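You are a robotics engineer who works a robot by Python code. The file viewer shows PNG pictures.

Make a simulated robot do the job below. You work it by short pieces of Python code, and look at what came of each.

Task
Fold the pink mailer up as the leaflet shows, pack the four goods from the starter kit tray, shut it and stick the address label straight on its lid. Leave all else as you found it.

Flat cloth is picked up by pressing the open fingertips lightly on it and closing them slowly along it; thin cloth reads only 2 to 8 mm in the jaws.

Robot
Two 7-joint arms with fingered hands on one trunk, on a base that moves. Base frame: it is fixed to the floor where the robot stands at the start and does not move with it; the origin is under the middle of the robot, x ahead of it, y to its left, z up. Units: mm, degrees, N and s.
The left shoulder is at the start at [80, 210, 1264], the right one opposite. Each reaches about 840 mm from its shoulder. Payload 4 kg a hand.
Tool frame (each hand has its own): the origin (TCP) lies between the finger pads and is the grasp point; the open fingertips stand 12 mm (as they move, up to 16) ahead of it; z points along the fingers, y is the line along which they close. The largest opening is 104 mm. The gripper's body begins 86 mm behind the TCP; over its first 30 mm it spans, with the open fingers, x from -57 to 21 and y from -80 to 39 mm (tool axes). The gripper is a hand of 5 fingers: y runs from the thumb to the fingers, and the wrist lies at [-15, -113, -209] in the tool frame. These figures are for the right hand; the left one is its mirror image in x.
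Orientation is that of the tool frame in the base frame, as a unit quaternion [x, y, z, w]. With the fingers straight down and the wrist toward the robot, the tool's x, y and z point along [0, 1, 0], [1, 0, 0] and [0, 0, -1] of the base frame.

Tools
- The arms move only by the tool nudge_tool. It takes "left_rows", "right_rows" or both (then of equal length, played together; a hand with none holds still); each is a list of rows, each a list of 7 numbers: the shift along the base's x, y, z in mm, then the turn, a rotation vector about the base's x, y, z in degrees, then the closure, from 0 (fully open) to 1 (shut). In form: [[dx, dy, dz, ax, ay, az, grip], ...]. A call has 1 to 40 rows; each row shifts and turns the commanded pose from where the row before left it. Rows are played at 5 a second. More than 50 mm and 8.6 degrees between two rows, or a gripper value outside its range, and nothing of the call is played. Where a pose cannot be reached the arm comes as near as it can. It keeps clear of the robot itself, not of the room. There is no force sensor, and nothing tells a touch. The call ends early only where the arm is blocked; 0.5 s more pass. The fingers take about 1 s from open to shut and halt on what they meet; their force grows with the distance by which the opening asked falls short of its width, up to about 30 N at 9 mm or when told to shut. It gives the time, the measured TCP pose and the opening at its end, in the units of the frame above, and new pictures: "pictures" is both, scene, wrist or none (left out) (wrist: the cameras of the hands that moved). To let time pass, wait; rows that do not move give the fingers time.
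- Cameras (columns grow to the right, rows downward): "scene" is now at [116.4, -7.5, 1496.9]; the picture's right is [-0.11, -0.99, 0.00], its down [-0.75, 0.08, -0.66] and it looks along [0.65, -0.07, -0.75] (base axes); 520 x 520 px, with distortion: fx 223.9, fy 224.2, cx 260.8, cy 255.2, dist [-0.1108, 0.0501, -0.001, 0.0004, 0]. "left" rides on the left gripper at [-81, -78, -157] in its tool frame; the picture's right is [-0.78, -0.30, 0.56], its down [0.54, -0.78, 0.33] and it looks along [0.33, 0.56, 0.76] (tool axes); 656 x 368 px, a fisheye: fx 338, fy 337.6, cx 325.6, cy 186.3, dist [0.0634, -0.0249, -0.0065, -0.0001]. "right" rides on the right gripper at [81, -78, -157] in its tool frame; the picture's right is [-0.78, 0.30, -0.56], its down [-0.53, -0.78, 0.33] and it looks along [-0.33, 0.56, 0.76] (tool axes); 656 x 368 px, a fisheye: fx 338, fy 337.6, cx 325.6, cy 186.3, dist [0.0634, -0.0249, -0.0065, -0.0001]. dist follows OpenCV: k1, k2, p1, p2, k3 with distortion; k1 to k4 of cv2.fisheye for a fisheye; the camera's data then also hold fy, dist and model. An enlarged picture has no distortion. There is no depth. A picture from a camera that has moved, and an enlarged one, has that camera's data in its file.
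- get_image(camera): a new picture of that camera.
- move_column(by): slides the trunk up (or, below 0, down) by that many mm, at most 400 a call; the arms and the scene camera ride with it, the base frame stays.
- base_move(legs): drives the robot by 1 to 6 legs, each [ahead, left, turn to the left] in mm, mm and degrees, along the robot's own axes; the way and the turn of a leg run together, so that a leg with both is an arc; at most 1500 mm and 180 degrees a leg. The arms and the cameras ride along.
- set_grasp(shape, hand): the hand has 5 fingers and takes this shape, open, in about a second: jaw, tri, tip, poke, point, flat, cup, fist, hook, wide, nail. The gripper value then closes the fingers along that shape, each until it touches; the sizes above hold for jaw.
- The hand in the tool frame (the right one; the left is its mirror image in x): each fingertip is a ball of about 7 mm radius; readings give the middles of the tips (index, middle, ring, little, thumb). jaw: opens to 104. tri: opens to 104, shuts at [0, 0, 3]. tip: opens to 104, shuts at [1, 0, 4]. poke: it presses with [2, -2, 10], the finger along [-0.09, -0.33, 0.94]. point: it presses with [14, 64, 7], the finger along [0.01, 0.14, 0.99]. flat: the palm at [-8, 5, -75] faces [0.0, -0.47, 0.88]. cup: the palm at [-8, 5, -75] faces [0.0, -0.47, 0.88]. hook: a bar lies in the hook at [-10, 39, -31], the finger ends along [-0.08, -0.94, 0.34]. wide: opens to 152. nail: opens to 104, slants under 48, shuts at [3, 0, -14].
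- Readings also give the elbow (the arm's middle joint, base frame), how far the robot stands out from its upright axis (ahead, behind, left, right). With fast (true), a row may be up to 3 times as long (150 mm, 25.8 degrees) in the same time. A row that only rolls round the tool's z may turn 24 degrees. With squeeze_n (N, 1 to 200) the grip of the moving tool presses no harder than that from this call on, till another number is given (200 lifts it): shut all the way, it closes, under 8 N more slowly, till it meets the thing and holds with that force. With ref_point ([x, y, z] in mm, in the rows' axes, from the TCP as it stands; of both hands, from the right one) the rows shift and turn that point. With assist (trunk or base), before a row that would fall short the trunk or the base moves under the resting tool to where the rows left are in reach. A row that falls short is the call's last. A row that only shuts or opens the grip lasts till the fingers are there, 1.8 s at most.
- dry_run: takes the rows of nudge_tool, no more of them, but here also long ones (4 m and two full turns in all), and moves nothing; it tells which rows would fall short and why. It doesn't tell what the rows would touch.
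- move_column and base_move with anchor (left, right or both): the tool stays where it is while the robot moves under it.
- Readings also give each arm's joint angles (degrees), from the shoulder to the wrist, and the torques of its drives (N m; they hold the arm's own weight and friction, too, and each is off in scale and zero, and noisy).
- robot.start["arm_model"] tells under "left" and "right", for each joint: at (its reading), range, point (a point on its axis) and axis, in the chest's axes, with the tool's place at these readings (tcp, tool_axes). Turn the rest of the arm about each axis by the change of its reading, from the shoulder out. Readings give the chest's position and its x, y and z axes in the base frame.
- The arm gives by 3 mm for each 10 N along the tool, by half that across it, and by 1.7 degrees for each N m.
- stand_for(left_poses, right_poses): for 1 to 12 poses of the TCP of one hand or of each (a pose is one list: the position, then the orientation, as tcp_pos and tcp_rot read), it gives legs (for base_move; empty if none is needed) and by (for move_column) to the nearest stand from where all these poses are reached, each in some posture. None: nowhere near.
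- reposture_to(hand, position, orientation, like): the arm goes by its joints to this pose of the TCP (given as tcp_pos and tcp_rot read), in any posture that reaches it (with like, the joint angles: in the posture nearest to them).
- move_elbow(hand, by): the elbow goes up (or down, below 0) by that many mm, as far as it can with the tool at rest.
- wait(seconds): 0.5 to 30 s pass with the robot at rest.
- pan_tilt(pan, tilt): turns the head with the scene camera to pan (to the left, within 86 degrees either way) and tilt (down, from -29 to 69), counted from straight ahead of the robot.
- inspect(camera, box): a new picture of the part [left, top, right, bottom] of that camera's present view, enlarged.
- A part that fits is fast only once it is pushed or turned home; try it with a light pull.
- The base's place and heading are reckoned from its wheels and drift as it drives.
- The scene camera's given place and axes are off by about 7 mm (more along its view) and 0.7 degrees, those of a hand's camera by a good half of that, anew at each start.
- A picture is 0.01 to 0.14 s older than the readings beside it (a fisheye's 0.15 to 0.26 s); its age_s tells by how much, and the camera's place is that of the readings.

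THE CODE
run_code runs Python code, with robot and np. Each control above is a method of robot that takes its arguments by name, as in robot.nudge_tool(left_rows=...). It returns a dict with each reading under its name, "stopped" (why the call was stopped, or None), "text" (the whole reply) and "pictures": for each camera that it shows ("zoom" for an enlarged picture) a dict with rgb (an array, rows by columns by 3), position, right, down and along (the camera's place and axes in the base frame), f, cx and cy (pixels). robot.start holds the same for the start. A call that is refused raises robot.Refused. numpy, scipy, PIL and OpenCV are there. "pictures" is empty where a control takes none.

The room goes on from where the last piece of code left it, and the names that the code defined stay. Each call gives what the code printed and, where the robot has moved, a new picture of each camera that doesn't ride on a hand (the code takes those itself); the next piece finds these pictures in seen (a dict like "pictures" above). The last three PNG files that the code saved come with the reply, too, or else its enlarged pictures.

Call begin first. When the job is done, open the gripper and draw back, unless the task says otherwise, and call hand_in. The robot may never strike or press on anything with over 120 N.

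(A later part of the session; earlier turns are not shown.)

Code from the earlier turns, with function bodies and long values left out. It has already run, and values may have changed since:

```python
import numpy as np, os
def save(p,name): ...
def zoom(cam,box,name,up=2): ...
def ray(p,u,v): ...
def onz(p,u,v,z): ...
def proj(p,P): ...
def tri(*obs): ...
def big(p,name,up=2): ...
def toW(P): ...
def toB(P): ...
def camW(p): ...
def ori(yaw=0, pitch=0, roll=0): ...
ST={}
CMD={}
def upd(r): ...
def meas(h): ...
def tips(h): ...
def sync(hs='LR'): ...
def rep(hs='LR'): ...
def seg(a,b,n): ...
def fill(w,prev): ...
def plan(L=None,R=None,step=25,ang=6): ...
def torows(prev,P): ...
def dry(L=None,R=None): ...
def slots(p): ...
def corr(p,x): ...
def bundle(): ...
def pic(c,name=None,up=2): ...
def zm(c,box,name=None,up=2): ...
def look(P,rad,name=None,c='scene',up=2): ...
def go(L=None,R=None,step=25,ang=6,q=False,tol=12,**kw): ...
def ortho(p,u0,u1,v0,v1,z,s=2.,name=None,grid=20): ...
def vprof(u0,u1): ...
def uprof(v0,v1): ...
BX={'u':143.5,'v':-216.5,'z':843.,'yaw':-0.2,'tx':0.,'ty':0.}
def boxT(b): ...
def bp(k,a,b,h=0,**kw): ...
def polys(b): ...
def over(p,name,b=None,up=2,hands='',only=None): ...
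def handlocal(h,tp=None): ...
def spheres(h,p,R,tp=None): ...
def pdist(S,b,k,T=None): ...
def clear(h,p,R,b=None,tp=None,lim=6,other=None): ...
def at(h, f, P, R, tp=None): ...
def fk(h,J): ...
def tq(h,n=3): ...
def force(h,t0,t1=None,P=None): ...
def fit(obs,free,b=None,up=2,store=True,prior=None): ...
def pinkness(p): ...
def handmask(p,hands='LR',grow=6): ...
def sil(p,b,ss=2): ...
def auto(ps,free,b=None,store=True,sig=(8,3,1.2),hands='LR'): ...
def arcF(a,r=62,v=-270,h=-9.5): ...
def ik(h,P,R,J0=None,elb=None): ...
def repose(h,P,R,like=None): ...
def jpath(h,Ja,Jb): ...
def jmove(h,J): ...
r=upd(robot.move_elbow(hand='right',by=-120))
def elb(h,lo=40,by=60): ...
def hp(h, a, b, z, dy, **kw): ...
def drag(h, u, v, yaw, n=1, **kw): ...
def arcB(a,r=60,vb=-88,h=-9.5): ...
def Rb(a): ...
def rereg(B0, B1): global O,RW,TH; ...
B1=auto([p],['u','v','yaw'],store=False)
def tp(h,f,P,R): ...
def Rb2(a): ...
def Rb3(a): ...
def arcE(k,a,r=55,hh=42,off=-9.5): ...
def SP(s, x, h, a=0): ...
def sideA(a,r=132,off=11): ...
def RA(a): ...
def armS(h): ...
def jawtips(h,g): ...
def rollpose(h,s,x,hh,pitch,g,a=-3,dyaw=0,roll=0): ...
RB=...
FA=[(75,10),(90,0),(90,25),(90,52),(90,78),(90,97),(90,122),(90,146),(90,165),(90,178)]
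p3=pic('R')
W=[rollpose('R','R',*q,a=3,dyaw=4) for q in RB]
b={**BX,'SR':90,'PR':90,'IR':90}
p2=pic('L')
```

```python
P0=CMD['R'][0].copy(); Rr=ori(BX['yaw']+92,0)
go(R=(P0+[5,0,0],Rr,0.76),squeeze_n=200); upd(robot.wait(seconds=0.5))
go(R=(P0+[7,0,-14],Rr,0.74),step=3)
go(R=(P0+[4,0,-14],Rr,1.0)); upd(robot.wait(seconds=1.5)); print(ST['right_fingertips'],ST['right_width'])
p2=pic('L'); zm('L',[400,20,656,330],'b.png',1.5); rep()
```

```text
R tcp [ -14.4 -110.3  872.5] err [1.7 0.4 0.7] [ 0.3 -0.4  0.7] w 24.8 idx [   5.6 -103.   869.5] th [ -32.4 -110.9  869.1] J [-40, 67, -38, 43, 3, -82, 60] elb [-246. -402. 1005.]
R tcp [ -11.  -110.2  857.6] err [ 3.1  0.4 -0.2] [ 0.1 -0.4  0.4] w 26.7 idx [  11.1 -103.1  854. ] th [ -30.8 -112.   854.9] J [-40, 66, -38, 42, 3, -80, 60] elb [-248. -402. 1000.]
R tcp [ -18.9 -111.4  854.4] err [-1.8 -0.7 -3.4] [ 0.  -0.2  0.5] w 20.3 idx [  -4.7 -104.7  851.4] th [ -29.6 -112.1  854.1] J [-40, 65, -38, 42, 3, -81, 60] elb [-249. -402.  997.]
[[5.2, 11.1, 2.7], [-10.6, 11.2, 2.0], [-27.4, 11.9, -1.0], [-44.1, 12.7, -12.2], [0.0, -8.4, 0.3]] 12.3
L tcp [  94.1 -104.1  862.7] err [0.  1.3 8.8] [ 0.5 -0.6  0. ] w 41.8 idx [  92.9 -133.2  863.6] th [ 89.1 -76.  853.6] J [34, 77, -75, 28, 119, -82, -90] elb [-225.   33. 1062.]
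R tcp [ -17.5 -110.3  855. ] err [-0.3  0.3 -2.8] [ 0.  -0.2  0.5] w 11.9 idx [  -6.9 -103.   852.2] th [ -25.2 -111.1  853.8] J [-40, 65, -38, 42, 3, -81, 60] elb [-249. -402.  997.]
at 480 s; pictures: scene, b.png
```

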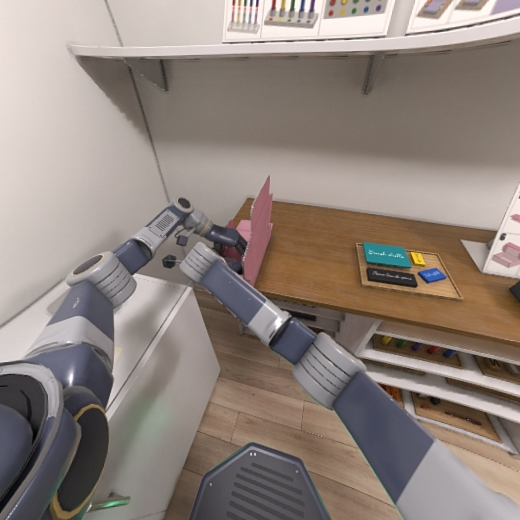

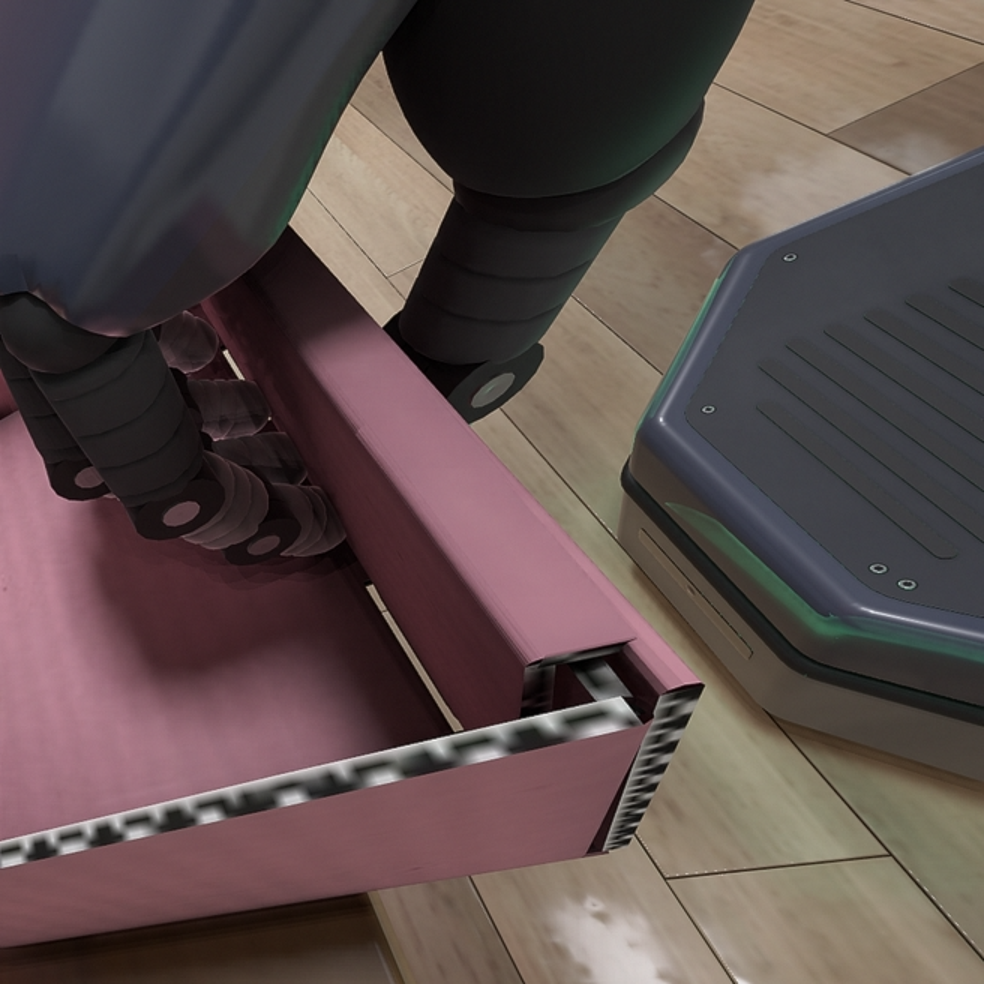

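```python
P0=CMD['R'][0].copy()
go(R=[(P0,None,0.85),(P0,None,0.8),(P0,None,0.7),(P0+[0,0,2],None,0.6)]); upd(robot.wait(seconds=1))
go(R=[(P0+[0,0,50],None,0.6),(P0+[0,-3,90],None,0.6),(P0+[-70,-10,95],ori(BX['yaw']+100,15),0.6),(P0+[-100,-200,110],ori(20,25),0.6)],step=12)
p2=pic('L'); zm('L',[400,20,656,330],'b.png',1.5)
BX.update(SR=90,PR=90,IR=90,eFR=90,eBR=90)
p=look([30,-120,900],200); auto([p],['u','v','yaw']); over(p,'a.png')
```

```text
R tcp [ -15.6 -110.6  859.3] err [ 1.5 -0.  -0.5] [ 0.3 -0.4  0.4] w 42.4 idx [  11.3 -103.4  855. ] th [ -44.5 -112.7  855.9] J [-40, 66, -38, 43, 2, -81, 60] elb [-249. -401.  997.]
R tcp [-118.2 -310.7  964.6] err [-1.1 -0.1 -3.2] [-0.   0.1  0.1] w 42.7 idx [ -95.  -296.5  972. ] th [-141.5 -319.3  949.5] J [3, 34, -58, 125, -9, -93, 38] elb [-302. -587.  883.]
{'u': 95.7, 'v': -116.1, 'yaw': -86.9}
at 491 s; pictures: scene, b.png, a.png
```

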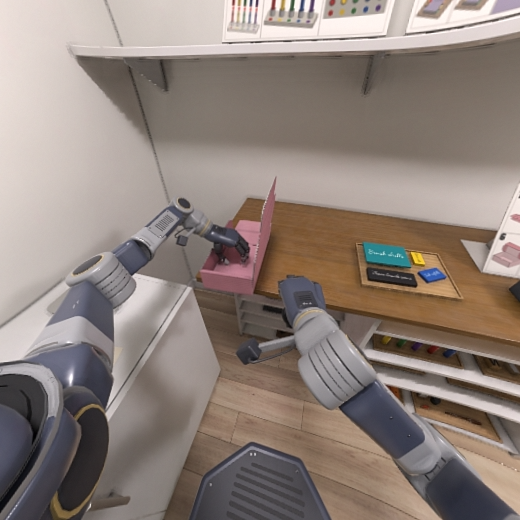

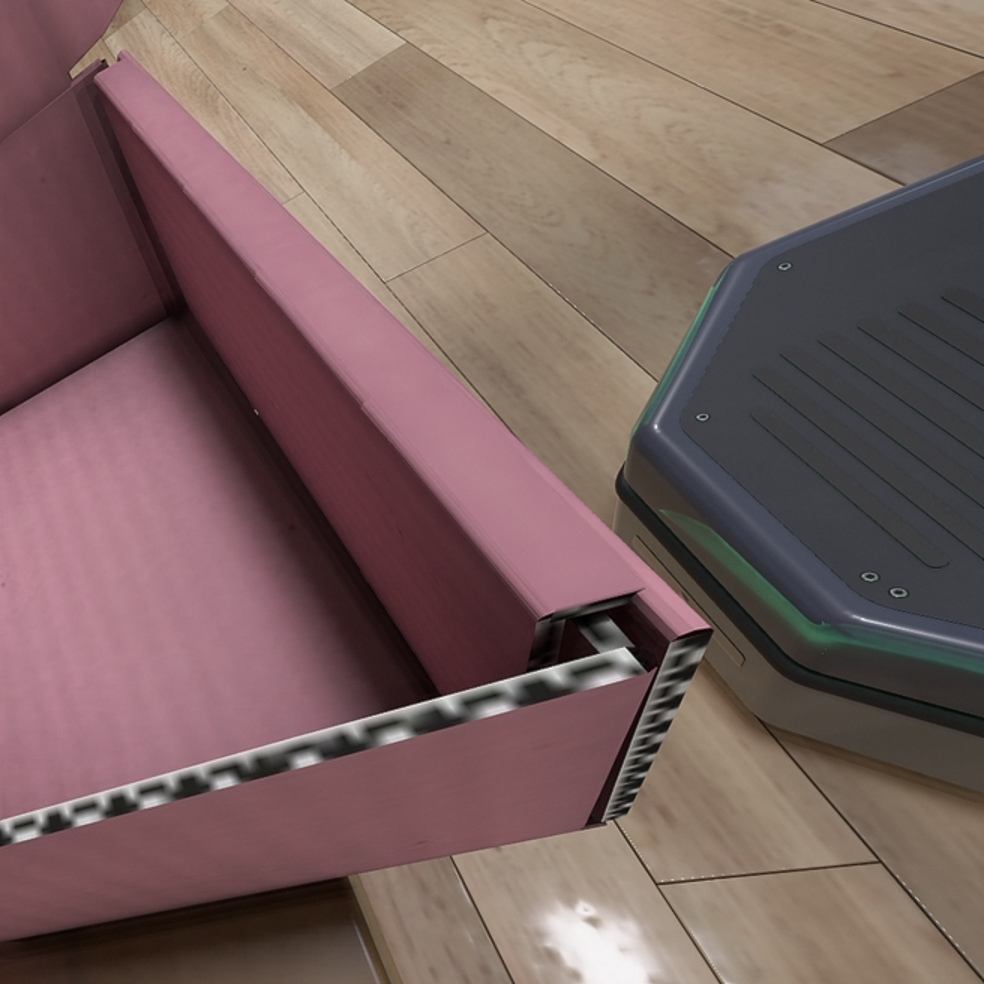

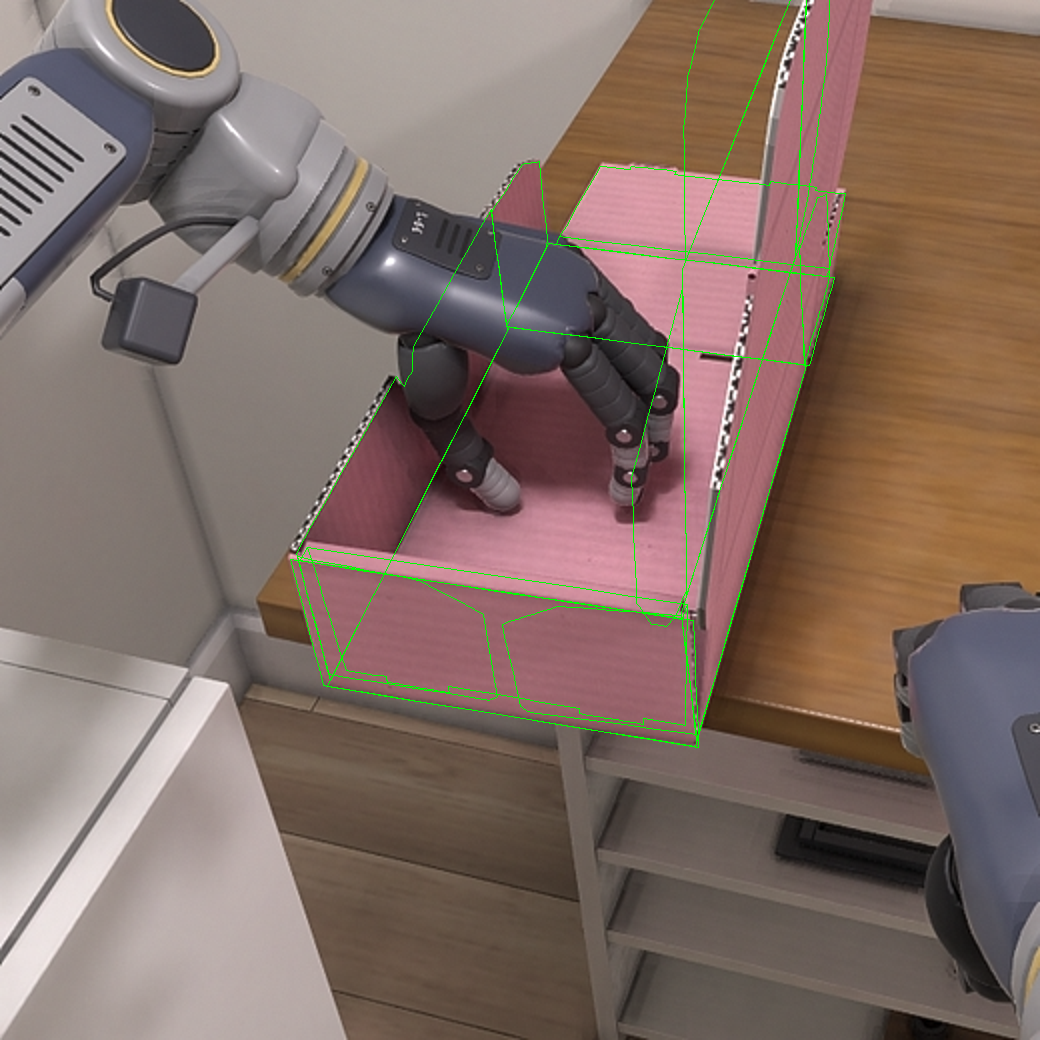

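```python
auto([p],['B','lid'],{**BX,'B':88,'lid':-10})
go(R=([-120,-560,1000],ori(20,15),0.4)); elb('R',45)
P0=CMD['L'][0]; go(L=[(P0+[0,-6,20],None),(P0+[-20,-6,115],ori(BX['yaw']+5,5))],step=12)
p=look([80,-120,900],260); auto([p],['u','v','yaw'])
Rl=ori(BX['yaw']-5,0); P=bp('F',-75.5-42,-55)
print(clear('L',P,Rl,tp=jawtips('L',0.55)))
if dry(L=[(P+[0,0,85],Rl),(P,Rl),([50,-200,885],ori(-45)),([55,-335,885],ori(0))]):
    go(L=[(P+[0,0,85],Rl,0.55),(P,Rl,0.55)],step=12)
    go(L=(None,None,1),squeeze_n=25); upd(robot.wait(seconds=0.5))
    p=look([80,-120,900],260); auto([p],['u','v','yaw'])
    drag('L',125,-190,-50)
    p=look([120,-200,900],300); auto([p],['u','v','yaw'],sig=(14,6,2,1.2))
    drag('L',140,-270,0)
    p=look([120,-230,900],300); auto([p],['u','v','yaw'],sig=(14,6,2,1.2)); over(p,'a.png',up=1.5)
```

```text
{'B': 84.6, 'lid': -0.4}
R tcp [-118.7 -558.6  997.2] err [ 1.3  1.4 -2.8] [ 0.4 -0.4  0.1] w 60.5 idx [ -85.1 -540.  1003.6] th [-153.  -570.9  983.8] J [44, 37, -28, 132, 45, -106, 3] elb [-348. -689.  881.]
L tcp [  71.5 -110.4  970.5] err [-2.5  0.9  1.6] [ 0.1 -0.1  0.2] w 41.7 idx [  68.8 -139.4  968.2] th [ 67.3 -81.9 964.9] J [38, 88, -74, 42, 117, -89, -76] elb [-231.   55. 1122.]
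{'u': 95.9, 'v': -115.6, 'yaw': -86.8}

DRY: every row is in reach
L tcp [ 35.2 -43.1 886.9] err [-1.7 -0.1  1.9] [-0.   0.1  0.3] w 46.0 idx [ 28.5 -72.5 882.8] th [ 35.7 -12.6 884.2] J [43, 82, -80, 40, 114, -93, -94] elb [-249.   72. 1090.]
L tcp [ 34.9 -43.1 887. ] err [-1.9  0.   2. ] [-0.   0.1  0.3] w 0.0 idx [ 29.3 -47.6 882.9] th [ 34.9 -34.  884.7] J [43, 82, -80, 40, 114, -93, -94] elb [-249.   72. 1090.]
{'u': 97.0, 'v': -113.2, 'yaw': -85.9}
L tcp [  31.5 -166.4  885.5] err [-3.6  2.   0.5] [-0.1 -0.  -0.2] w 0.0 idx [  29.6 -173.4  881.4] th [  26.2 -159.   883.2] J [50, 81, -87, 77, 100, -59, -34] elb [-278.   94. 1090.]
{'u': 126.5, 'v': -183.6, 'yaw': -47.6}
L tcp [  67.  -325.1  885.9] err [-0.2  2.1  0.9] [ 0.1  0.1 -0.2] w 0.0 idx [  70.8 -331.2  881.8] th [  58.1 -324.2  883.7] J [20, 90, -97, 79, 59, -62, 61] elb [-179.  -25. 1134.]
{'u': 143.4, 'v': -265.9, 'yaw': -0.9}
at 516 s; pictures: scene, a.png
```

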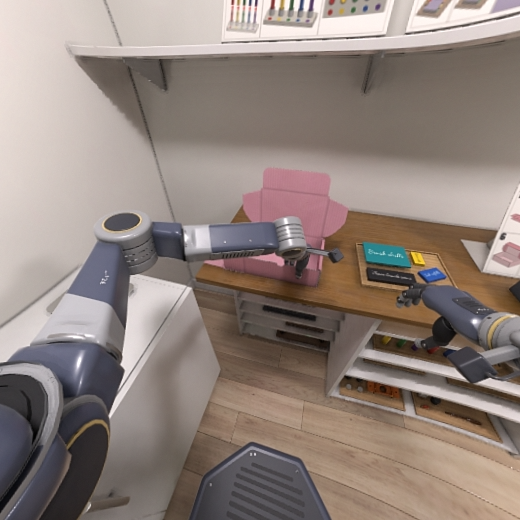

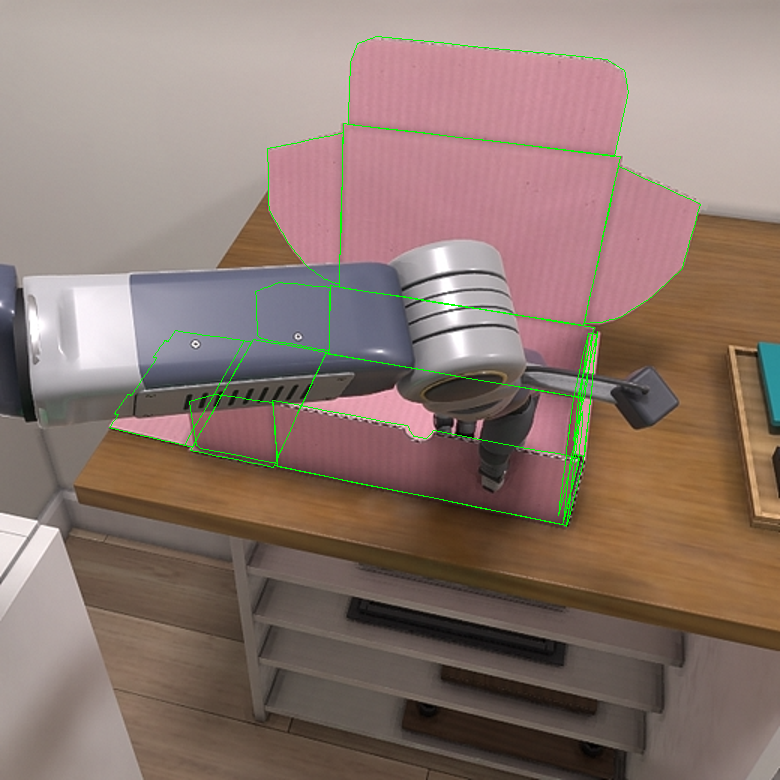

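```python
go(L=(None,None,0.55),q=True); upd(robot.wait(seconds=0.5)); P0=CMD['L'][0]
go(L=[(P0+[0,0,90],None),([-80,-80,1000],ori(-25,15))],step=20)
p=look([120,-230,900],300); auto([p],['u','v','yaw'])
Rr=ori(BX['yaw']+5,0); P=bp('F',-75.5-42,50)
if dry(R=[(P+[-30,-100,100],Rr),(P+[0,0,85],Rr),(P,Rr),([50,-340,885],ori(45)),([45,-460,885],ori(95))]):
    go(R=[(P+[-30,-100,100],Rr,0.55),(P+[0,0,85],Rr,0.55)]); go(R=(P,Rr,0.55),step=12)
    go(R=(None,None,1),squeeze_n=25); upd(robot.wait(seconds=0.5))
    p=look([120,-230,900],300); auto([p],['u','v','yaw'])
    drag('R',135,-330,45)
    p=look([120,-300,900],300); auto([p],['u','v','yaw'],sig=(14,6,2,1.2))
    drag('R',95,-385,90)
    p=look([80,-350,900],300); auto([p],['u','v','yaw'],sig=(14,6,2,1.2)); over(p,'a.png',up=1.5)
```

```text
L tcp [-80.  -77.8 998.8] err [ 0.   2.2 -1.2] [ 0.  -0.   0.1] w 44.3 idx [ -54.2  -96.8 1002.9] th [-106.9  -65.3  987.3] J [91, 89, -80, 118, 91, -47, 3] elb [-480.  157. 1126.]
{'u': 141.7, 'v': -265.6, 'yaw': -1.1}
DRY: every row is in reach
R tcp [  66.4 -212.9  966.7] err [-0.6  1.2 -3.3] [-0.1 -0.3  0.3] w 46.5 idx [  96.3 -204.2  962.6] th [  35.9 -214.9  964. ] J [-17, 82, -61, 50, 34, -85, 54] elb [-172. -496. 1084.]
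R tcp [  66.1 -216.4  881.9] err [-0.9 -2.3 -3.1] [-0.1 -0.5  0.3] w 46.5 idx [  95.9 -207.6  877.8] th [  35.6 -218.4  879.1] J [-16, 73, -65, 51, 30, -77, 58] elb [-184. -506. 1040.]
R tcp [  66.  -216.4  882.3] err [-1.  -2.3 -2.7] [-0.1 -0.5  0.3] w 0.0 idx [  70.8 -208.9  878.5] th [  59.2 -214.2  879.6] J [-16, 73, -65, 51, 30, -77, 58] elb [-184. -506. 1040.]
{'u': 143.7, 'v': -270.8, 'yaw': -2.7}
R tcp [  43.4 -348.   881.8] err [ 2.   0.5 -3.2] [ 0.2 -0.3  0.4] w 0.0 idx [  41.7 -339.2  877.9] th [  38.5 -352.2  879.5] J [17, 64, -64, 73, 61, -68, -8] elb [-212. -662. 1008.]
{'u': 132.5, 'v': -335.3, 'yaw': 39.9}
R tcp [  46.3 -464.2  882.2] err [-0.4 -0.9 -2.8] [0.3 0.1 0.2] w 0.0 idx [  39.6 -461.   878.3] th [  48.  -471.8  880.8] J [18, 72, -55, 42, 89, -94, -83] elb [-200. -665. 1036.]
{'u': 92.7, 'v': -385.6, 'yaw': 91.4}
at 542 s; pictures: scene, a.png
```

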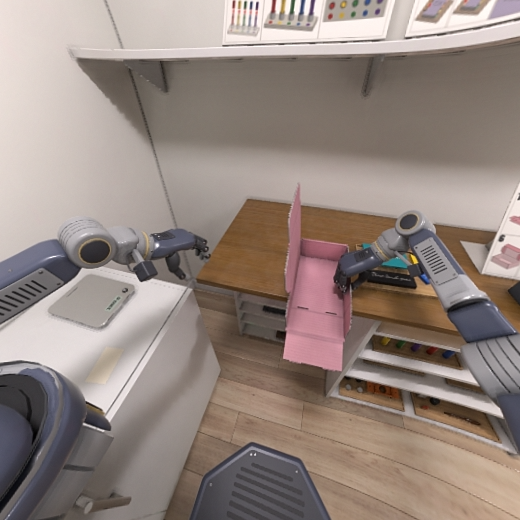

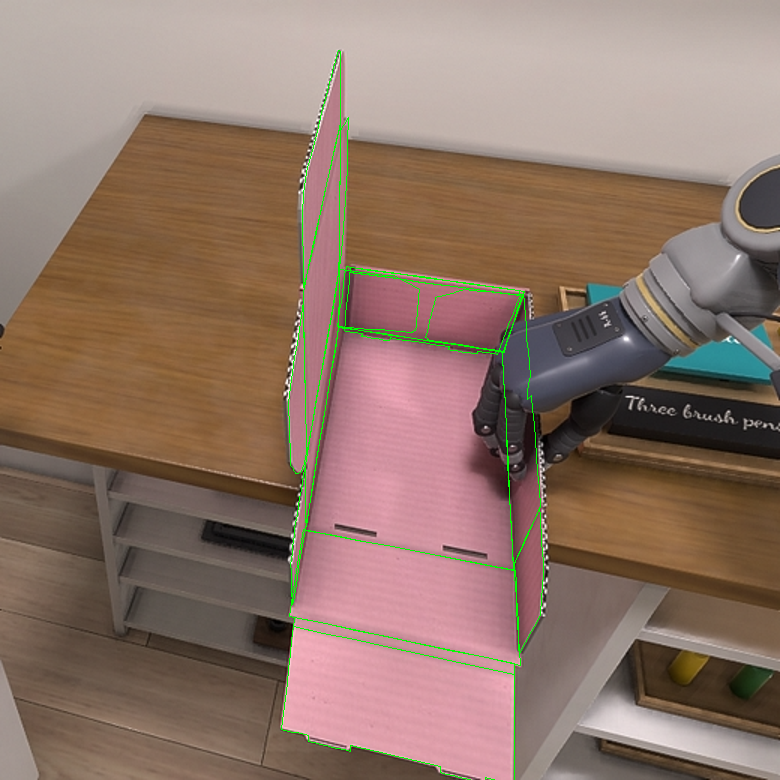

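```python
go(R=(None,None,0.6),q=True,squeeze_n=200); upd(robot.wait(seconds=0.5)); P0=CMD['R'][0]
go(R=[(P0+[0,0,70],None)],step=15,q=True)
p=look([80,-350,900],300); auto([p],['u','v','yaw']); auto([p],['u','v','yaw','B','lid','F'],sig=(2,1.2))
go(R=[hp('R',-3,-5,955,-12),hp('R',-3,-5,864,-12)],step=15); t0R=tq('R'); go(R=hp('R',-3,-5,848,-12),step=3); print(force('R',t0R))
upd(robot.set_grasp(shape='point',hand='left')); go(L=(None,None,0.6)); upd(robot.wait(seconds=0.5)); print(ST['left_fingertips'])
oR=armS('R'); Re=ori(-30,36); Re2=ori(-15,36); AE=(0,20,40,60,80,95,108,117,124)
WB=[tp('L',0,arcE('eBL',0,hh=46,off=-28),Re)]+[tp('L',0,arcE('eBL',a,hh=46),Re) for a in AE]
WF=[tp('L',0,arcE('eFL',0,hh=47,off=-22),Re2)]+[tp('L',0,arcE('eFL',a,hh=47),Re2) for a in AE]
for a,w,w2 in zip((0,)+AE,WB,WF): print(a,clear('L',*w,{'eBL':a},other=oR),'|',clear('L',*w2,{'eFL':a,'eBL':90},other=oR))
dry(L=[tp('L',0,[-80,-200,900],Re)]+WB+[tp('L',0,[-125,-380,895],Re),tp('L',0,[-125,-480,895],Re2)]+WF)
```

```text
{'u': 90.4, 'v': -384.7, 'yaw': 93.1}
{'u': 90.5, 'v': -383.2, 'yaw': 93.2, 'B': 85.2, 'lid': -0.8, 'F': 87.3}
R tcp [  95.1 -386.2  861. ] err [-0.6 -0.3 -3. ] [0.1 0.  0.1] w 41.4 idx [  93.5 -357.8  857.3] th [  91.  -415.1  857.2] J [7, 72, -53, 36, 83, -77, -64] elb [-185. -618. 1032.]
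R tcp [  95.7 -386.4  854.7] err [ 0.1 -0.5  6.7] [ 0.2 -0.2  0.2] w 43.7 idx [  94.1 -358.   851. ] th [  91.7 -415.3  850.9] J [7, 72, -53, 35, 83, -76, -65] elb [-187. -615. 1030.]
[-1.2 -1.8 16.5]
L tcp [ -80.1  -79.3 1000.1] err [-0.1  0.7  0.1] [ 0.2 -0.1  0.2] w 95.9 idx [ -31.4 -117.7 1016.1] th [ -66.4 -105.7 1033.6] J [91, 88, -80, 118, 90, -48, 4] elb [-477.  157. 1119.]
[[-14.3, 62.4, 0.1], [10.1, -6.8, -56.7], [25.5, -9.9, -63.5], [36.4, -9.3, -67.2], [-18.0, 31.4, -26.4]]
0  | 
0 eBL:idx8:2 | eFL:idx7:-2
20 eBL:idx8:1 | eFL:idx7:0
40 eBL:idx8:2 | eFL:idx8:2
60 eBL:idx8:1 | eFL:idx8:1
80 eBL:idx8:2 | eFL:idx8:2
95 eBL:idx8:2 | eFL:idx8:2
108 eBL:idx8:2 WL:mid0:2 | eFL:idx8:2
117 eBL:idx8:2 WL:mid0:-4 | eFL:idx8:2
124 B:mid3:-0 eBL:mid3:0 WL:mid0:-6 | eFL:idx8:2
DRY: every row is in reach
at 562 s; pictures: scene, 541_zoom.png
```

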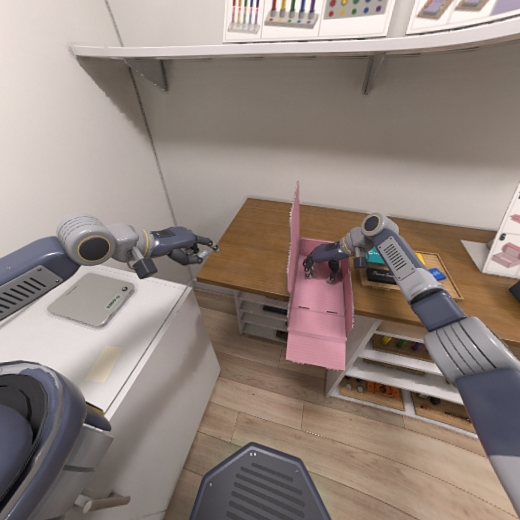

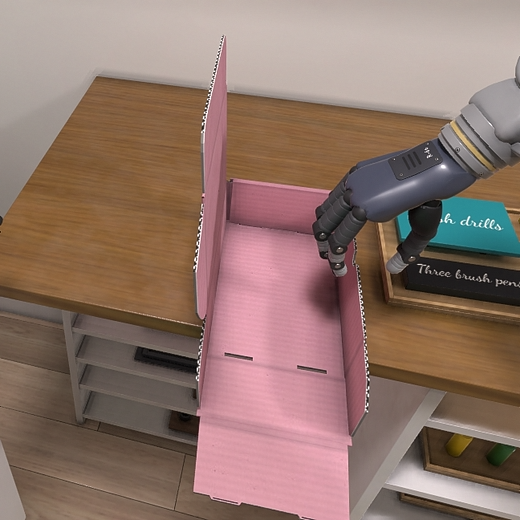

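```python
def ReB(a): return ori(np.interp(a,[30,95],[-28,-8]),37)
WB=[tp('L',0,arcE('eBL',0,hh=46,off=-28),ReB(0))]+[tp('L',0,arcE('eBL',a,hh=46),ReB(a)) for a in AE]
for a,w in zip((0,)+AE,WB): print(a,clear('L',*w,{'eBL':a},other=oR),end=' | ')
go(L=[tp('L',0,[-80,-200,920],Re),WB[0]]); elb('L',45)
go(L=WB[1:],step=6,ang=3); upd(robot.wait(seconds=1))
go(L=[tp('L',0,arcE('eBL',a,hh=46),ReB(95)) for a in (105,85,70)]+[tp('L',0,[-125,-380,895],Re2),tp('L',0,[-125,-485,895],Re2)],step=12)
p=look([0,-385,880],170); auto([p],['u','v','yaw'],{**BX,'eBL':86}); over(p,'a.png',up=1.5)
WF=[tp('L',0,arcE('eFL',0,hh=47,off=-22),Re2)]+[tp('L',0,arcE('eFL',a,hh=47),Re2) for a in AE]
go(L=WF[0],step=12,q=True); go(L=WF[1:],step=6); upd(robot.wait(seconds=1))
go(L=[tp('L',0,arcE('eFL',a,hh=47),Re2) for a in (105,85,70)]+[tp('L',0,[-125,-380,895],Re),tp('L',0,[-150,-200,920],Re)],step=12)
p=look([0,-385,880],200); auto([p],['u','v','yaw'],{**BX,'eFL':88}); over(p,'b.png',up=1.5); p2=pic('R'); over(p2,'c.png',up=1.5)
```

```text
0  | 0 eBL:idx8:2 | 20 eBL:idx8:1 | 40 eBL:idx8:2 | 60 eBL:idx8:1 | 80 eBL:idx8:1 | 95 eBL:idx8:1 | 108 eBL:idx8:1 | 117 eBL:idx8:2 | 124 eBL:idx8:2 | L tcp [-123.5 -251.2  854.5] err [-1.2 -1.7  5.5] [-0.2  0.   0.2] w 95.9 idx [ -86.  -287.1  892. ] th [-123.7 -271.3  894.5] J [107, 44, -137, 126, -6, -21, 36] elb [-531.   64.  930.]
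L tcp [ -51.8 -338.   857.2] err [-1.6  0.7  1.6] [ 0. -0. -0.] w 95.9 idx [  -4.4 -359.1  894.7] th [ -45.2 -357.1  897.2] J [52, 19, -104, 112, -40, -59, 59] elb [-407.  -47.  856.]
L tcp [-170.6 -460.8  860.7] err [-0.4 -1.   1.3] [ 0.1 -0.1  0.1] w 0.0 idx [-124.5 -487.6  897.9] th [-165.8 -480.9  900.5] J [48, -4, -116, 110, -62, -65, 56] elb [-477. -139.  835.]
{'u': 91.7, 'v': -380.8, 'yaw': 94.1}
L tcp [ -45.8 -386.4  856.5] err [-1.6  0.9  1.3] [-0.1 -0.3  0.2] w 0.0 idx [   0.3 -413.   893.9] th [ -41.  -406.3  896.4] J [70, -12, -101, 108, -33, -38, 20] elb [-495. -190.  841.]
L tcp [-190.2 -164.1  884.1] err [-3.1 -2.3  2.3] [ 0.1 -0.4  0.4] w 0.1 idx [-153.1 -201.   921.3] th [-190.8 -184.7  923.9] J [-34, -53, 45, 134, 88, -31, -58] elb [-667.  -13.  965.]
{'u': 90.4, 'v': -381.9, 'yaw': 93.8}
at 595 s; pictures: scene, a.png, b.png, c.png
```

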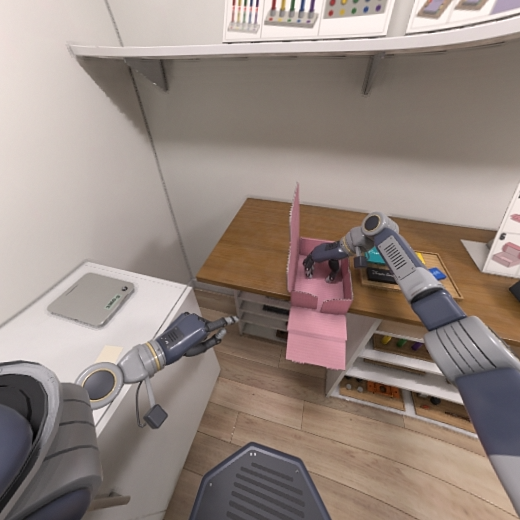

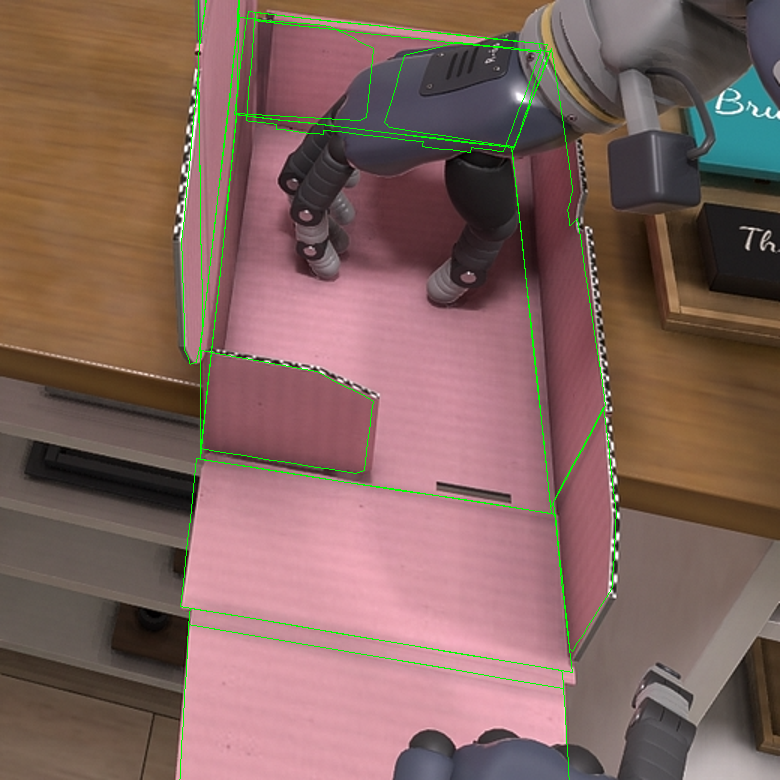

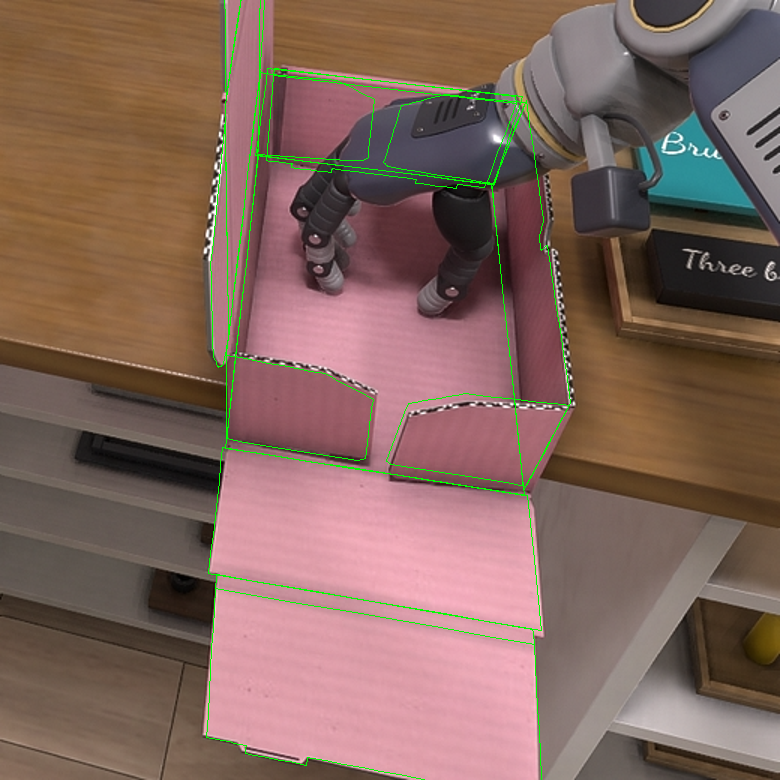

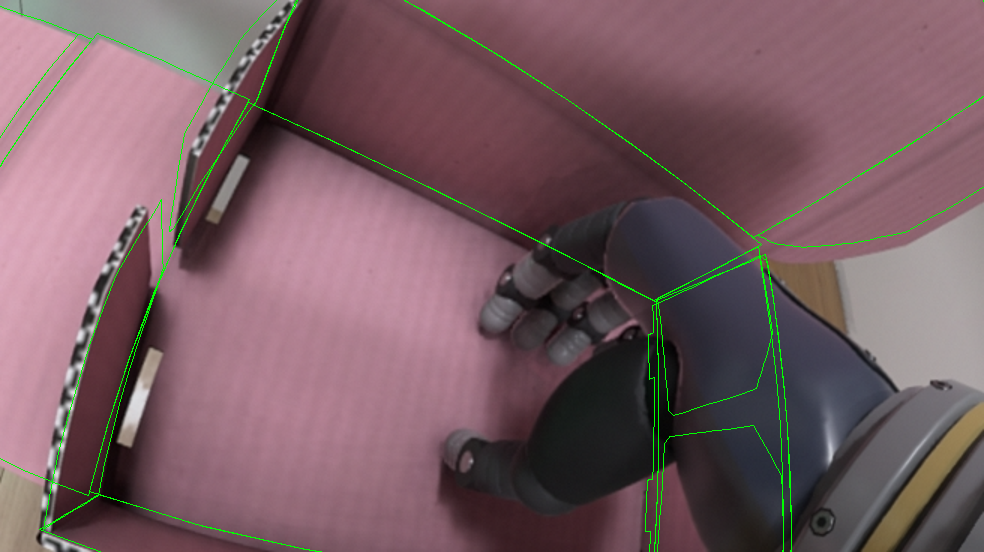

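```python
BX.update(eBL=90,eFL=83)
upd(robot.set_grasp(shape='jaw',hand='left')); CMD['L'][2]=0
def RAl(a): return ori(BX['yaw']-90-np.interp(a,[0,60,90],[45,18,0]),np.interp(a,[0,45,90],[55,48,35]))
go(L=([-150,-270,960],ori(-30,25)))
print(ik('L',*tp('L',1,[-205,-260,885],RAl(0))))
```

```text
NOTE ["left hand out of reach, approached as far as the arm can: row 5 (row 5: the arm would meet the robot's body; short by 19.0 mm and 1.0 degrees)"]
STOPPED None
L tcp [-166.1 -239.7  937.3] err [-16.1  30.3 -22.7] [-1.4 -3.3  0.2] w 98.0 idx [-122.9 -272.1  962.6] th [-210.8 -214.4  908.2] J [-52, -19, 52, 145, 34, -67, -12] elb [-537.  -64.  857.]
Traceback (most recent call last):
  File "code73", line 4, in <module>
    go(L=([-150,-270,960],ori(-30,25)))
    ~~^^^^^^^^^^^^^^^^^^^^^^^^^^^^^^^^^
  File "code17", line 14, in go
    print('STOPPED',r['stopped']); rep(''.join(P)); sync(''.join(P)); raise RuntimeError('stopped/short')
                                                                      ^^^^^^^^^^^^^^^^^^^^^^^^^^^^^^^^^^^
RuntimeError: stopped/short
at 597 s; pictures: scene
```

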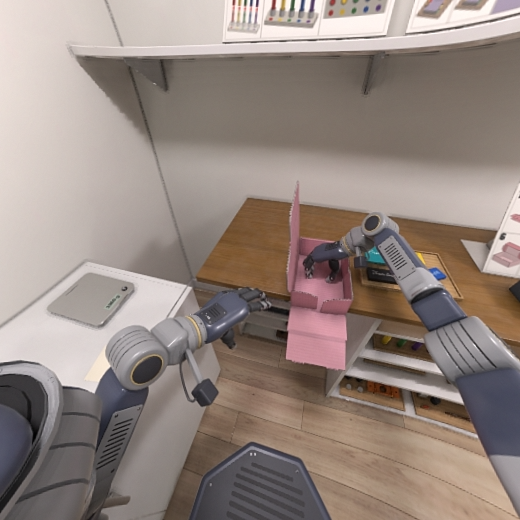

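```python
go(L=[([-90,-170,960],ori(-20,20)),([80,-120,980],ori(-20,10))])
try: repose('L',[40,-120,990],ori(-35,15),like=[55,70,-90,95,70,-55,10])
except robot.Refused as e: print(e)
```

```text
L tcp [  81.5 -116.6  980.2] err [1.5 3.4 0.2] [-0.2  0.4  0.3] w 98.0 idx [ 134.8 -142.4  986.8] th [ 26.7 -97.6 969.3] J [-12, 60, 40, 85, -4, -99, -44] elb [-213. -209.  974.]
ik [ 55.  70. -90.  95.  70. -55.  10.] 0 None
L tcp [  40.2 -119.6  989.4] err [ 0.2  0.4 -0.6] [ 0.1 -0.2 -0. ] w 98.0 idx [  84.1 -158.2 1001.5] th [ -6.4 -87.4 973. ] J [62, 77, -71, 91, 86, -58, -11] elb [-336.  121. 1063.]
at 604 s; pictures: scene
```

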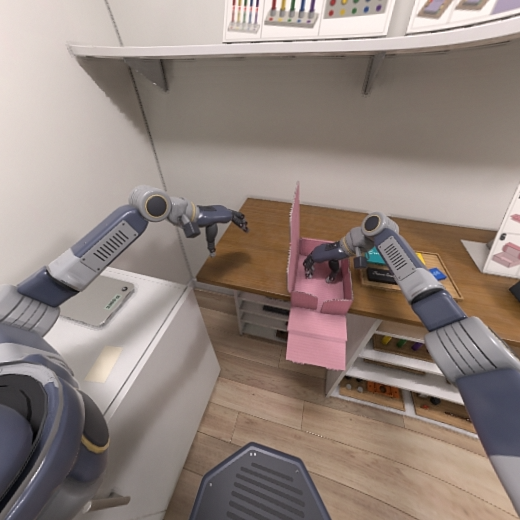

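```python
oR=armS('R')
def RAl(a): return ori(BX['yaw']-90-np.interp(a,[0,20,40,60,75],[75,60,35,15,6]),np.interp(a,[0,45,90],[58,48,35]))
AA=(0,10,20,30,40,50,60)
def aA(a): return np.interp(a,[0,40,60],[48,25,5])
def offA(a): return np.interp(a,[0,10,20,40,60],[12,15,18,17,13])
pre=[tp('L',1,[-90,-200,930],ori(-55,40)),tp('L',1,SP('L',-130,-28,140),RAl(0)),tp('L',1,SP('L',-130,-28,55),RAl(0))]
WA=[tp('L',1,SP('L',*sideA(a,np.interp(a,[0,60],[130,138]),offA(a)),aA(a)),RAl(a)) for a in AA]
for a,w in zip((0,0,0)+AA,pre+WA): J,e=ik('L',*w); print(a,w[0],clear('L',*w,{'SL':a},other=oR),J.round(),round(e),fk('L',J)[0][5])
W=[rollpose('L','L',*q,a=3,dyaw=-5) for q in RB]
for q,w,(S_,f) in zip(RB,W,FA): print(q,clear('L',w[0],w[1],{'SL':S_,'PL':f/2,'IL':f/2},tp=jawtips('L',q[3]),other=oR,lim=8))
dry(L=pre+WA+W)
```

```text
0 [-126.9 -167.2  895.7]  [ 92.  10. -59. 110.  85. -89. -64.] 0 [-241.6   22.7  983.1]
0 [-188.4 -229.1  767.6]  [  90.   52. -133.   80.  -10.   64.   42.] 0 [-250.7    0.5  782.2]
0 [-182.8 -313.9  767.6] IL:mid6:2 [  84.   45. -133.   85.   -9.   51.   38.] 0 [-245.1  -84.3  782.2]
0 [-182.3 -320.9  783.6] IL:rng7:-6 [  83.   47. -133.   88.   -7.   47.   38.] 0 [-244.6  -91.3  798.2]
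10 [-188.3 -328.3  805. ] IL:mid6:-7 [  92.   47. -139.  100.   -7.   35.   35.] 0 [-279.7 -109.4  828.9]
20 [-191.2 -336.2  826.9] IL:rng6:-8 [  91.   51. -145.  110.   22.   24.    7.] 0 [-309.8 -132.   859.9]
30 [-190.9 -347.7  851.8] IL:lit8:-7 [  77.   56. -147.  120.   94.   32.  -60.] 11 [-336.3 -172.5  903.4]
40 [-185.1 -360.4  875.5] IL:lit8:-3 [  45.   58. -147.  125.  -61.  -76.  105.] 0 [-376.1 -227.2  926.8]
50 [-172.4 -376.1  898.5] IL:lit8:0 [  31.   52. -132.  126.  -47.  -92.   94.] 0 [-381.3 -279.   960. ]
60 [-154.8 -392.4  918.7] IL:rng8:2 [  18.   43. -111.  123.  -42. -100.   81.] 0 [-374.  -333.6  991.7]
(-45, 132, 38, 0) 
(-11, 137, 35, 0) IL:mid8:3
(15, 133, 35, 0) IL:mid8:2
(40, 119, 33, 0) IL:mid8:1
(56, 99, 30, 0.2) IL:mid8:1
(60, 80, 25, 0.4) eFL:thb8:-0 SL:thb8:2 IL:mid8:1
(54, 56, 15, 0.51) eFL:thb8:-1 SL:thb8:2 IL:idx8:-0
(42, 39, 8, 0.64) eFL:thb8:-2 SL:thb8:2 IL:idx8:-0
(28, 28, 3, 0.78) eFL:thb8:-3 SL:thb8:2 IL:idx8:-1
(17, 25, 0, 0.89) eBL:mid8:6 eFL:thb8:-4 SL:thb8:1 IL:idx8:-1
DRY: left hand would fall short: row 15 (row 15: the arm would meet the robot's body; short by 15.0 mm and 5.0 degrees; another posture of the arm reaches the last pose; with assist the robot looks for a place from which the rows are in reach)
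at 604 s; pictures: scene
```

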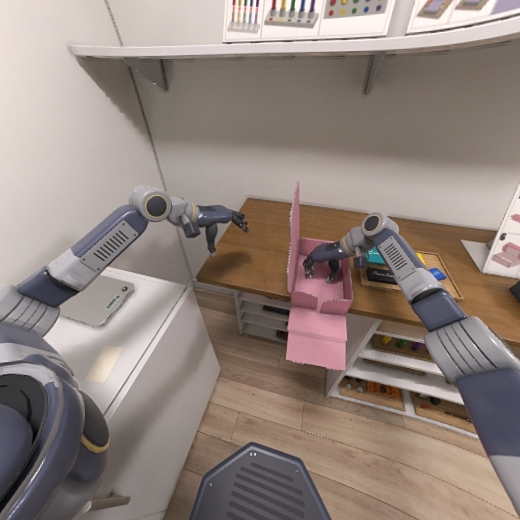

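```python
def cab(h,p,R):
    S=spheres(h,p,R); q=np.maximum(np.stack([S[:,0]-0,40-S[:,1],S[:,2]-795],1),0); return round((np.linalg.norm(q,axis=1)-S[:,3]).min())
def RAl(a): return ori(BX['yaw']-90-np.interp(a,[0,30,60,75,88],[55,48,38,25,12]),np.interp(a,[0,45,90],[55,46,33]))
AA=(0,10,20,30,40,50,60,70,80)
def aA(a): return np.interp(a,[0,40,70],[42,20,3])
def offA(a): return np.interp(a,[0,10,20,40,60,80],[14,18,22,24,22,15])
pre=[tp('L',1,[-90,-230,930],ori(-45,35)),tp('L',1,[-160,-262,860],ori(-50,48)),tp('L',1,SP('L',-135,-30,112),RAl(0)),tp('L',1,SP('L',-135,-30,50),RAl(0))]
WA=[tp('L',1,SP('L',*sideA(a,133,offA(a)),aA(a)),RAl(a)) for a in AA]
for a,w in zip((0,0,0,0)+AA,pre+WA): J,e=ik('L',*w); print(a,w[0],clear('L',*w,{'SL':a},other=oR),cab('L',*w),J.round(),round(e),fk('L',J)[0][5])
W=[rollpose('L','L',*q,a=3,dyaw=-d) for q,d in zip(RB,[0,12,8,6,5,5,4,4,3,2])]
dry(L=pre+WA+W[1:])
```

```text
0 [-134.  -202.1  900. ]  179 [  93.   79. -120.  124.  -29.    6.   90.] 0 [-273.9  -41.  1006.3]
0 [-196.2 -236.6  819.4]  73 [  99.   67. -147.  112.   24.   30.   11.] 0 [-333.4  -49.7  875.1]
0 [-201.8 -264.8  767.5]  63 [ 107.   49. -147.   96.   -3.   41.   27.] 10 [-323.5  -63.7  796.8]
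0 [-197.7 -326.7  767.5] IL:mid5:-3 125 [  98.   43. -147.   97.    3.   32.   20.] 17 [-308.6 -122.2  799.2]
0 [-195.2 -334.5  783.5] IL:rng6:-6 134 [  95.   45. -147.  101.   14.   29.   11.] 14 [-309.9 -132.4  815.8]
10 [-197.8 -340.3  804.2] IL:rng6:-8 151 [  90.   49. -147.  108.   36.   22.   -8.] 17 [-316.3 -144.4  849. ]
20 [-197.8 -346.   825. ] IL:rng5:-6 171 [  83.   53. -147.  115. -107.  -22.  138.] 16 [-326.  -160.   880.2]
30 [-193.5 -351.5  848.2] IL:rng5:-3 195 [  74.   56. -147.  121.  100.   33.  -65.] 8 [-339.3 -177.6  907.6]
40 [-186.  -357.7  870.2] IL:lit8:-1 224 [  64.   59. -146.  126.  -66.  -48.  106.] 0 [-350.3 -195.6  930. ]
50 [-173.9 -363.8  892.1] IL:lit8:-0 255 [  58.   58. -138.  130.  -51.  -53.   95.] 0 [-345.2 -213.2  961.6]
60 [-158.5 -369.8  911.5] IL:lit8:1 288 [  51.   57. -128.  132.  -36.  -59.   85.] 0 [-335.2 -231.5  992.4]
70 [-139.1 -380.2  928.4] IL:lit8:4 337 [  37.   54. -113.  131.  -25.  -76.   78.] 0 [-330.7 -272.  1020.4]
80 [-116.8 -386.1  940.6] IL:rng8:3 383 [ 23.  53. -99. 126. -18. -91.  75.] 0 [-318.6 -311.9 1043.6]
DRY: left hand would fall short: row 18 (row 18: the arm would meet the robot's body; short by 5.0 mm and 2.0 degrees; another posture of the arm reaches the last pose; with assist the robot looks for a place from which the rows are in reach)
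at 604 s; pictures: scene
```

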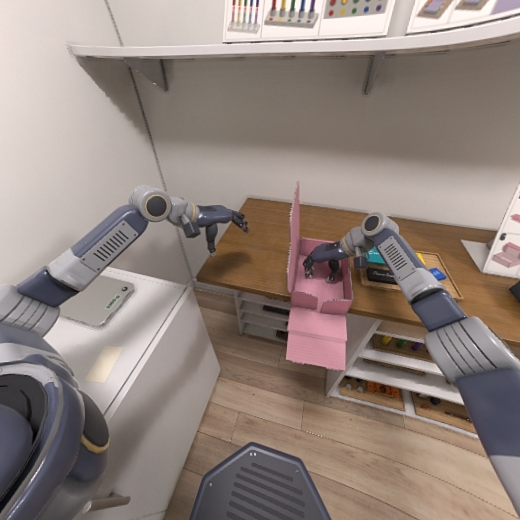

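```python
pre[2]=tp('L',1,SP('L',-135,-35,112),RAl(0)); pre[3]=tp('L',1,SP('L',-135,-35,50),RAl(0))
if dry(L=pre+WA[:5]):
    for w in pre: go(L=w,step=20)
    go(L=WA[:5],step=7,ang=3)
    dry(L=WA[5:]+W[1:])
    p=look([-40,-385,900],200); b=auto([p],['SL','PL'],{**BX,'SL':35,'PL':8},store=False); over(p,'a.png',b,up=1.5)
```

```text
DRY: every row is in reach
L tcp [-133.9 -201.2  901.5] err [0.  0.9 1.5] [-0.1 -0.2  0. ] w 98.0 idx [-102.9 -241.3  932.8] th [-168.  -167.9  866.7] J [106, 55, -110, 124, 92, -31, -45] elb [-541.   94.  968.]
NOTE ['left hand out of reach, approached as far as the arm can: row 4 (row 4: joint 1, 5 at its end (1 is at the shoulder); short by 6.0 mm and 1.0 degrees)']
STOPPED None
L tcp [-171.  -222.2  852.5] err [25.3 14.4 33.1] [3.7 3.3 2.1] w 98.0 idx [-145.1 -260.3  890.4] th [-199.8 -191.   811.5] J [107, 64, -135, 119, 165, -19, -126] elb [-549.  116. 1020.]
Traceback (most recent call last):
  File "code77", line 3, in <module>
    for w in pre: go(L=w,step=20)
                  ~~^^^^^^^^^^^^^
  File "code17", line 14, in go
    print('STOPPED',r['stopped']); rep(''.join(P)); sync(''.join(P)); raise RuntimeError('stopped/short')
                                                                      ^^^^^^^^^^^^^^^^^^^^^^^^^^^^^^^^^^^
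RuntimeError: stopped/short
at 608 s; pictures: scene
```

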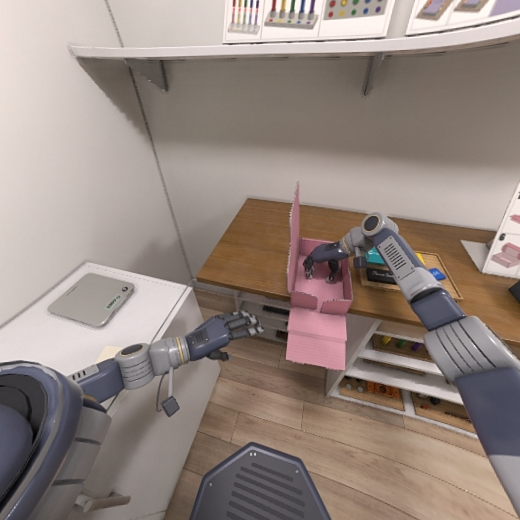

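```python
go(L=[([-134,-201,905],ori(-45,35)),([-20,-120,1000],ori(-30,15))])
P0=CMD['R'][0]; go(R=[(P0+[0,0,130],None),(P0+[-60,-200,160],ori(40,0))],step=20)
p=look([60,-385,900],300); auto([p],['u','v','yaw']); B0=dict(BX)
r=upd(robot.base_move(legs=[[0,20,22]])); print(r['stopped'],r['robot x, y, heading']); upd(robot.pan_tilt(pan=-22,tilt=42)); sync(); rep()
p=look([60,-385,900],300); B1=auto([p],['u','v','yaw'],store=False,sig=(14,6,2,1.2)); over(p,'a.png',B1,up=1.5)
```

```text
NOTE ["left hand out of reach, approached as far as the arm can: row 7 (row 7: the arm would meet the robot's body; short by 21.0 mm and 3.0 degrees)"]
STOPPED None
L tcp [ -83.8 -163.9  943.2] err [-63.8 -43.9 -56.8] [-7.  -8.3 -8.6] w 98.0 idx [ -44.8 -202.8  966. ] th [-125.5 -131.7  916.6] J [81, 104, -113, 120, 165, -2, -74] elb [-428.  148. 1214.]
Traceback (most recent call last):
  File "code78", line 1, in <module>
    go(L=[([-134,-201,905],ori(-45,35)),([-20,-120,1000],ori(-30,15))])
    ~~^^^^^^^^^^^^^^^^^^^^^^^^^^^^^^^^^^^^^^^^^^^^^^^^^^^^^^^^^^^^^^^^^
  File "code17", line 14, in go
    print('STOPPED',r['stopped']); rep(''.join(P)); sync(''.join(P)); raise RuntimeError('stopped/short')
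                                                                      ^^^^^^^^^^^^^^^^^^^^^^^^^^^^^^^^^^^
RuntimeError: stopped/short
at 610 s; pictures: scene
```

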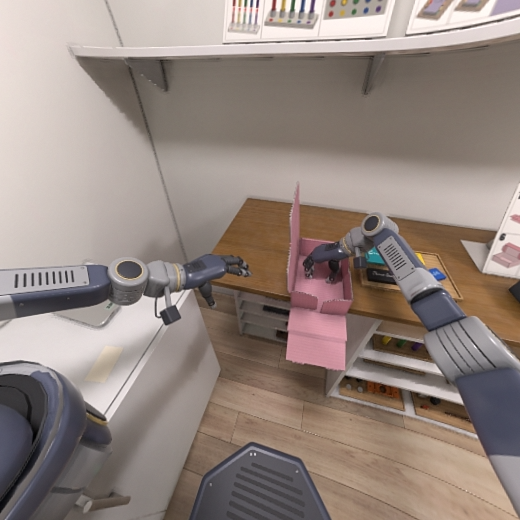

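```python
try: repose('L',[20,-120,1010],ori(-35,10),like=[60,75,-75,95,80,-60,-10])
except robot.Refused as e:
    print(e); go(L=([-50,-150,990],ori(-40,22)))
P0=CMD['R'][0]; go(R=[(P0+[0,0,130],None),(P0+[-60,-200,160],ori(40,0))],step=20)
p=look([60,-385,900],300); auto([p],['u','v','yaw']); B0=dict(BX)
r=upd(robot.base_move(legs=[[0,20,22]])); print(r['stopped'],r['robot x, y, heading']); upd(robot.pan_tilt(pan=-22,tilt=42)); sync(); rep()
p=look([60,-385,900],300); B1=auto([p],['u','v','yaw'],store=False,sig=(14,6,2,1.2)); over(p,'a.png',B1,up=1.5)
```

```text
ik [ 60.  75. -75.  95.  80. -60. -10.] 0 None
L tcp [  19.5 -119.3 1010.3] err [-0.5  0.7  0.3] [ 0.  -0.2  0.2] w 98.0 idx [  64.2 -158.1 1017.4] th [-28.3 -86.7 998.9] J [62, 83, -70, 93, 88, -63, -7] elb [-335.  128. 1092.]
R tcp [  34.7 -586.3 1004.2] err [-1.  -0.4 -3.8] [ 0.5 -0.3 -0.2] w 41.3 idx [  52.4 -563.3 1000. ] th [  12.1 -604.6 1001.4] J [44, 74, -50, 80, 74, -88, -16] elb [-270. -774. 1041.]
{'u': 90.0, 'v': -383.8, 'yaw': 93.1}
None [132.0, 425.8, 9.5]
L tcp [-114.2   96.8 1009.6] err [0. 0. 0.] [0. 0. 0.] w 98.0 idx [ -58.1   77.9 1016.5] th [-170.9  108.6  998.4] J [62, 83, -70, 93, 89, -63, -7] elb [-538.  189. 1092.]
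R tcp [  77.2 -328.9 1004.1] err [0. 0. 0.] [0. 0. 0.] w 41.3 idx [  84.7 -300.8  999.8] th [  63.4 -354.4 1001.4] J [44, 74, -50, 80, 74, -88, -16] elb [-130. -618. 1040.]
{'u': 92.5, 'v': -374.0, 'yaw': 95.1}
at 623 s; pictures: scene, a.png
```

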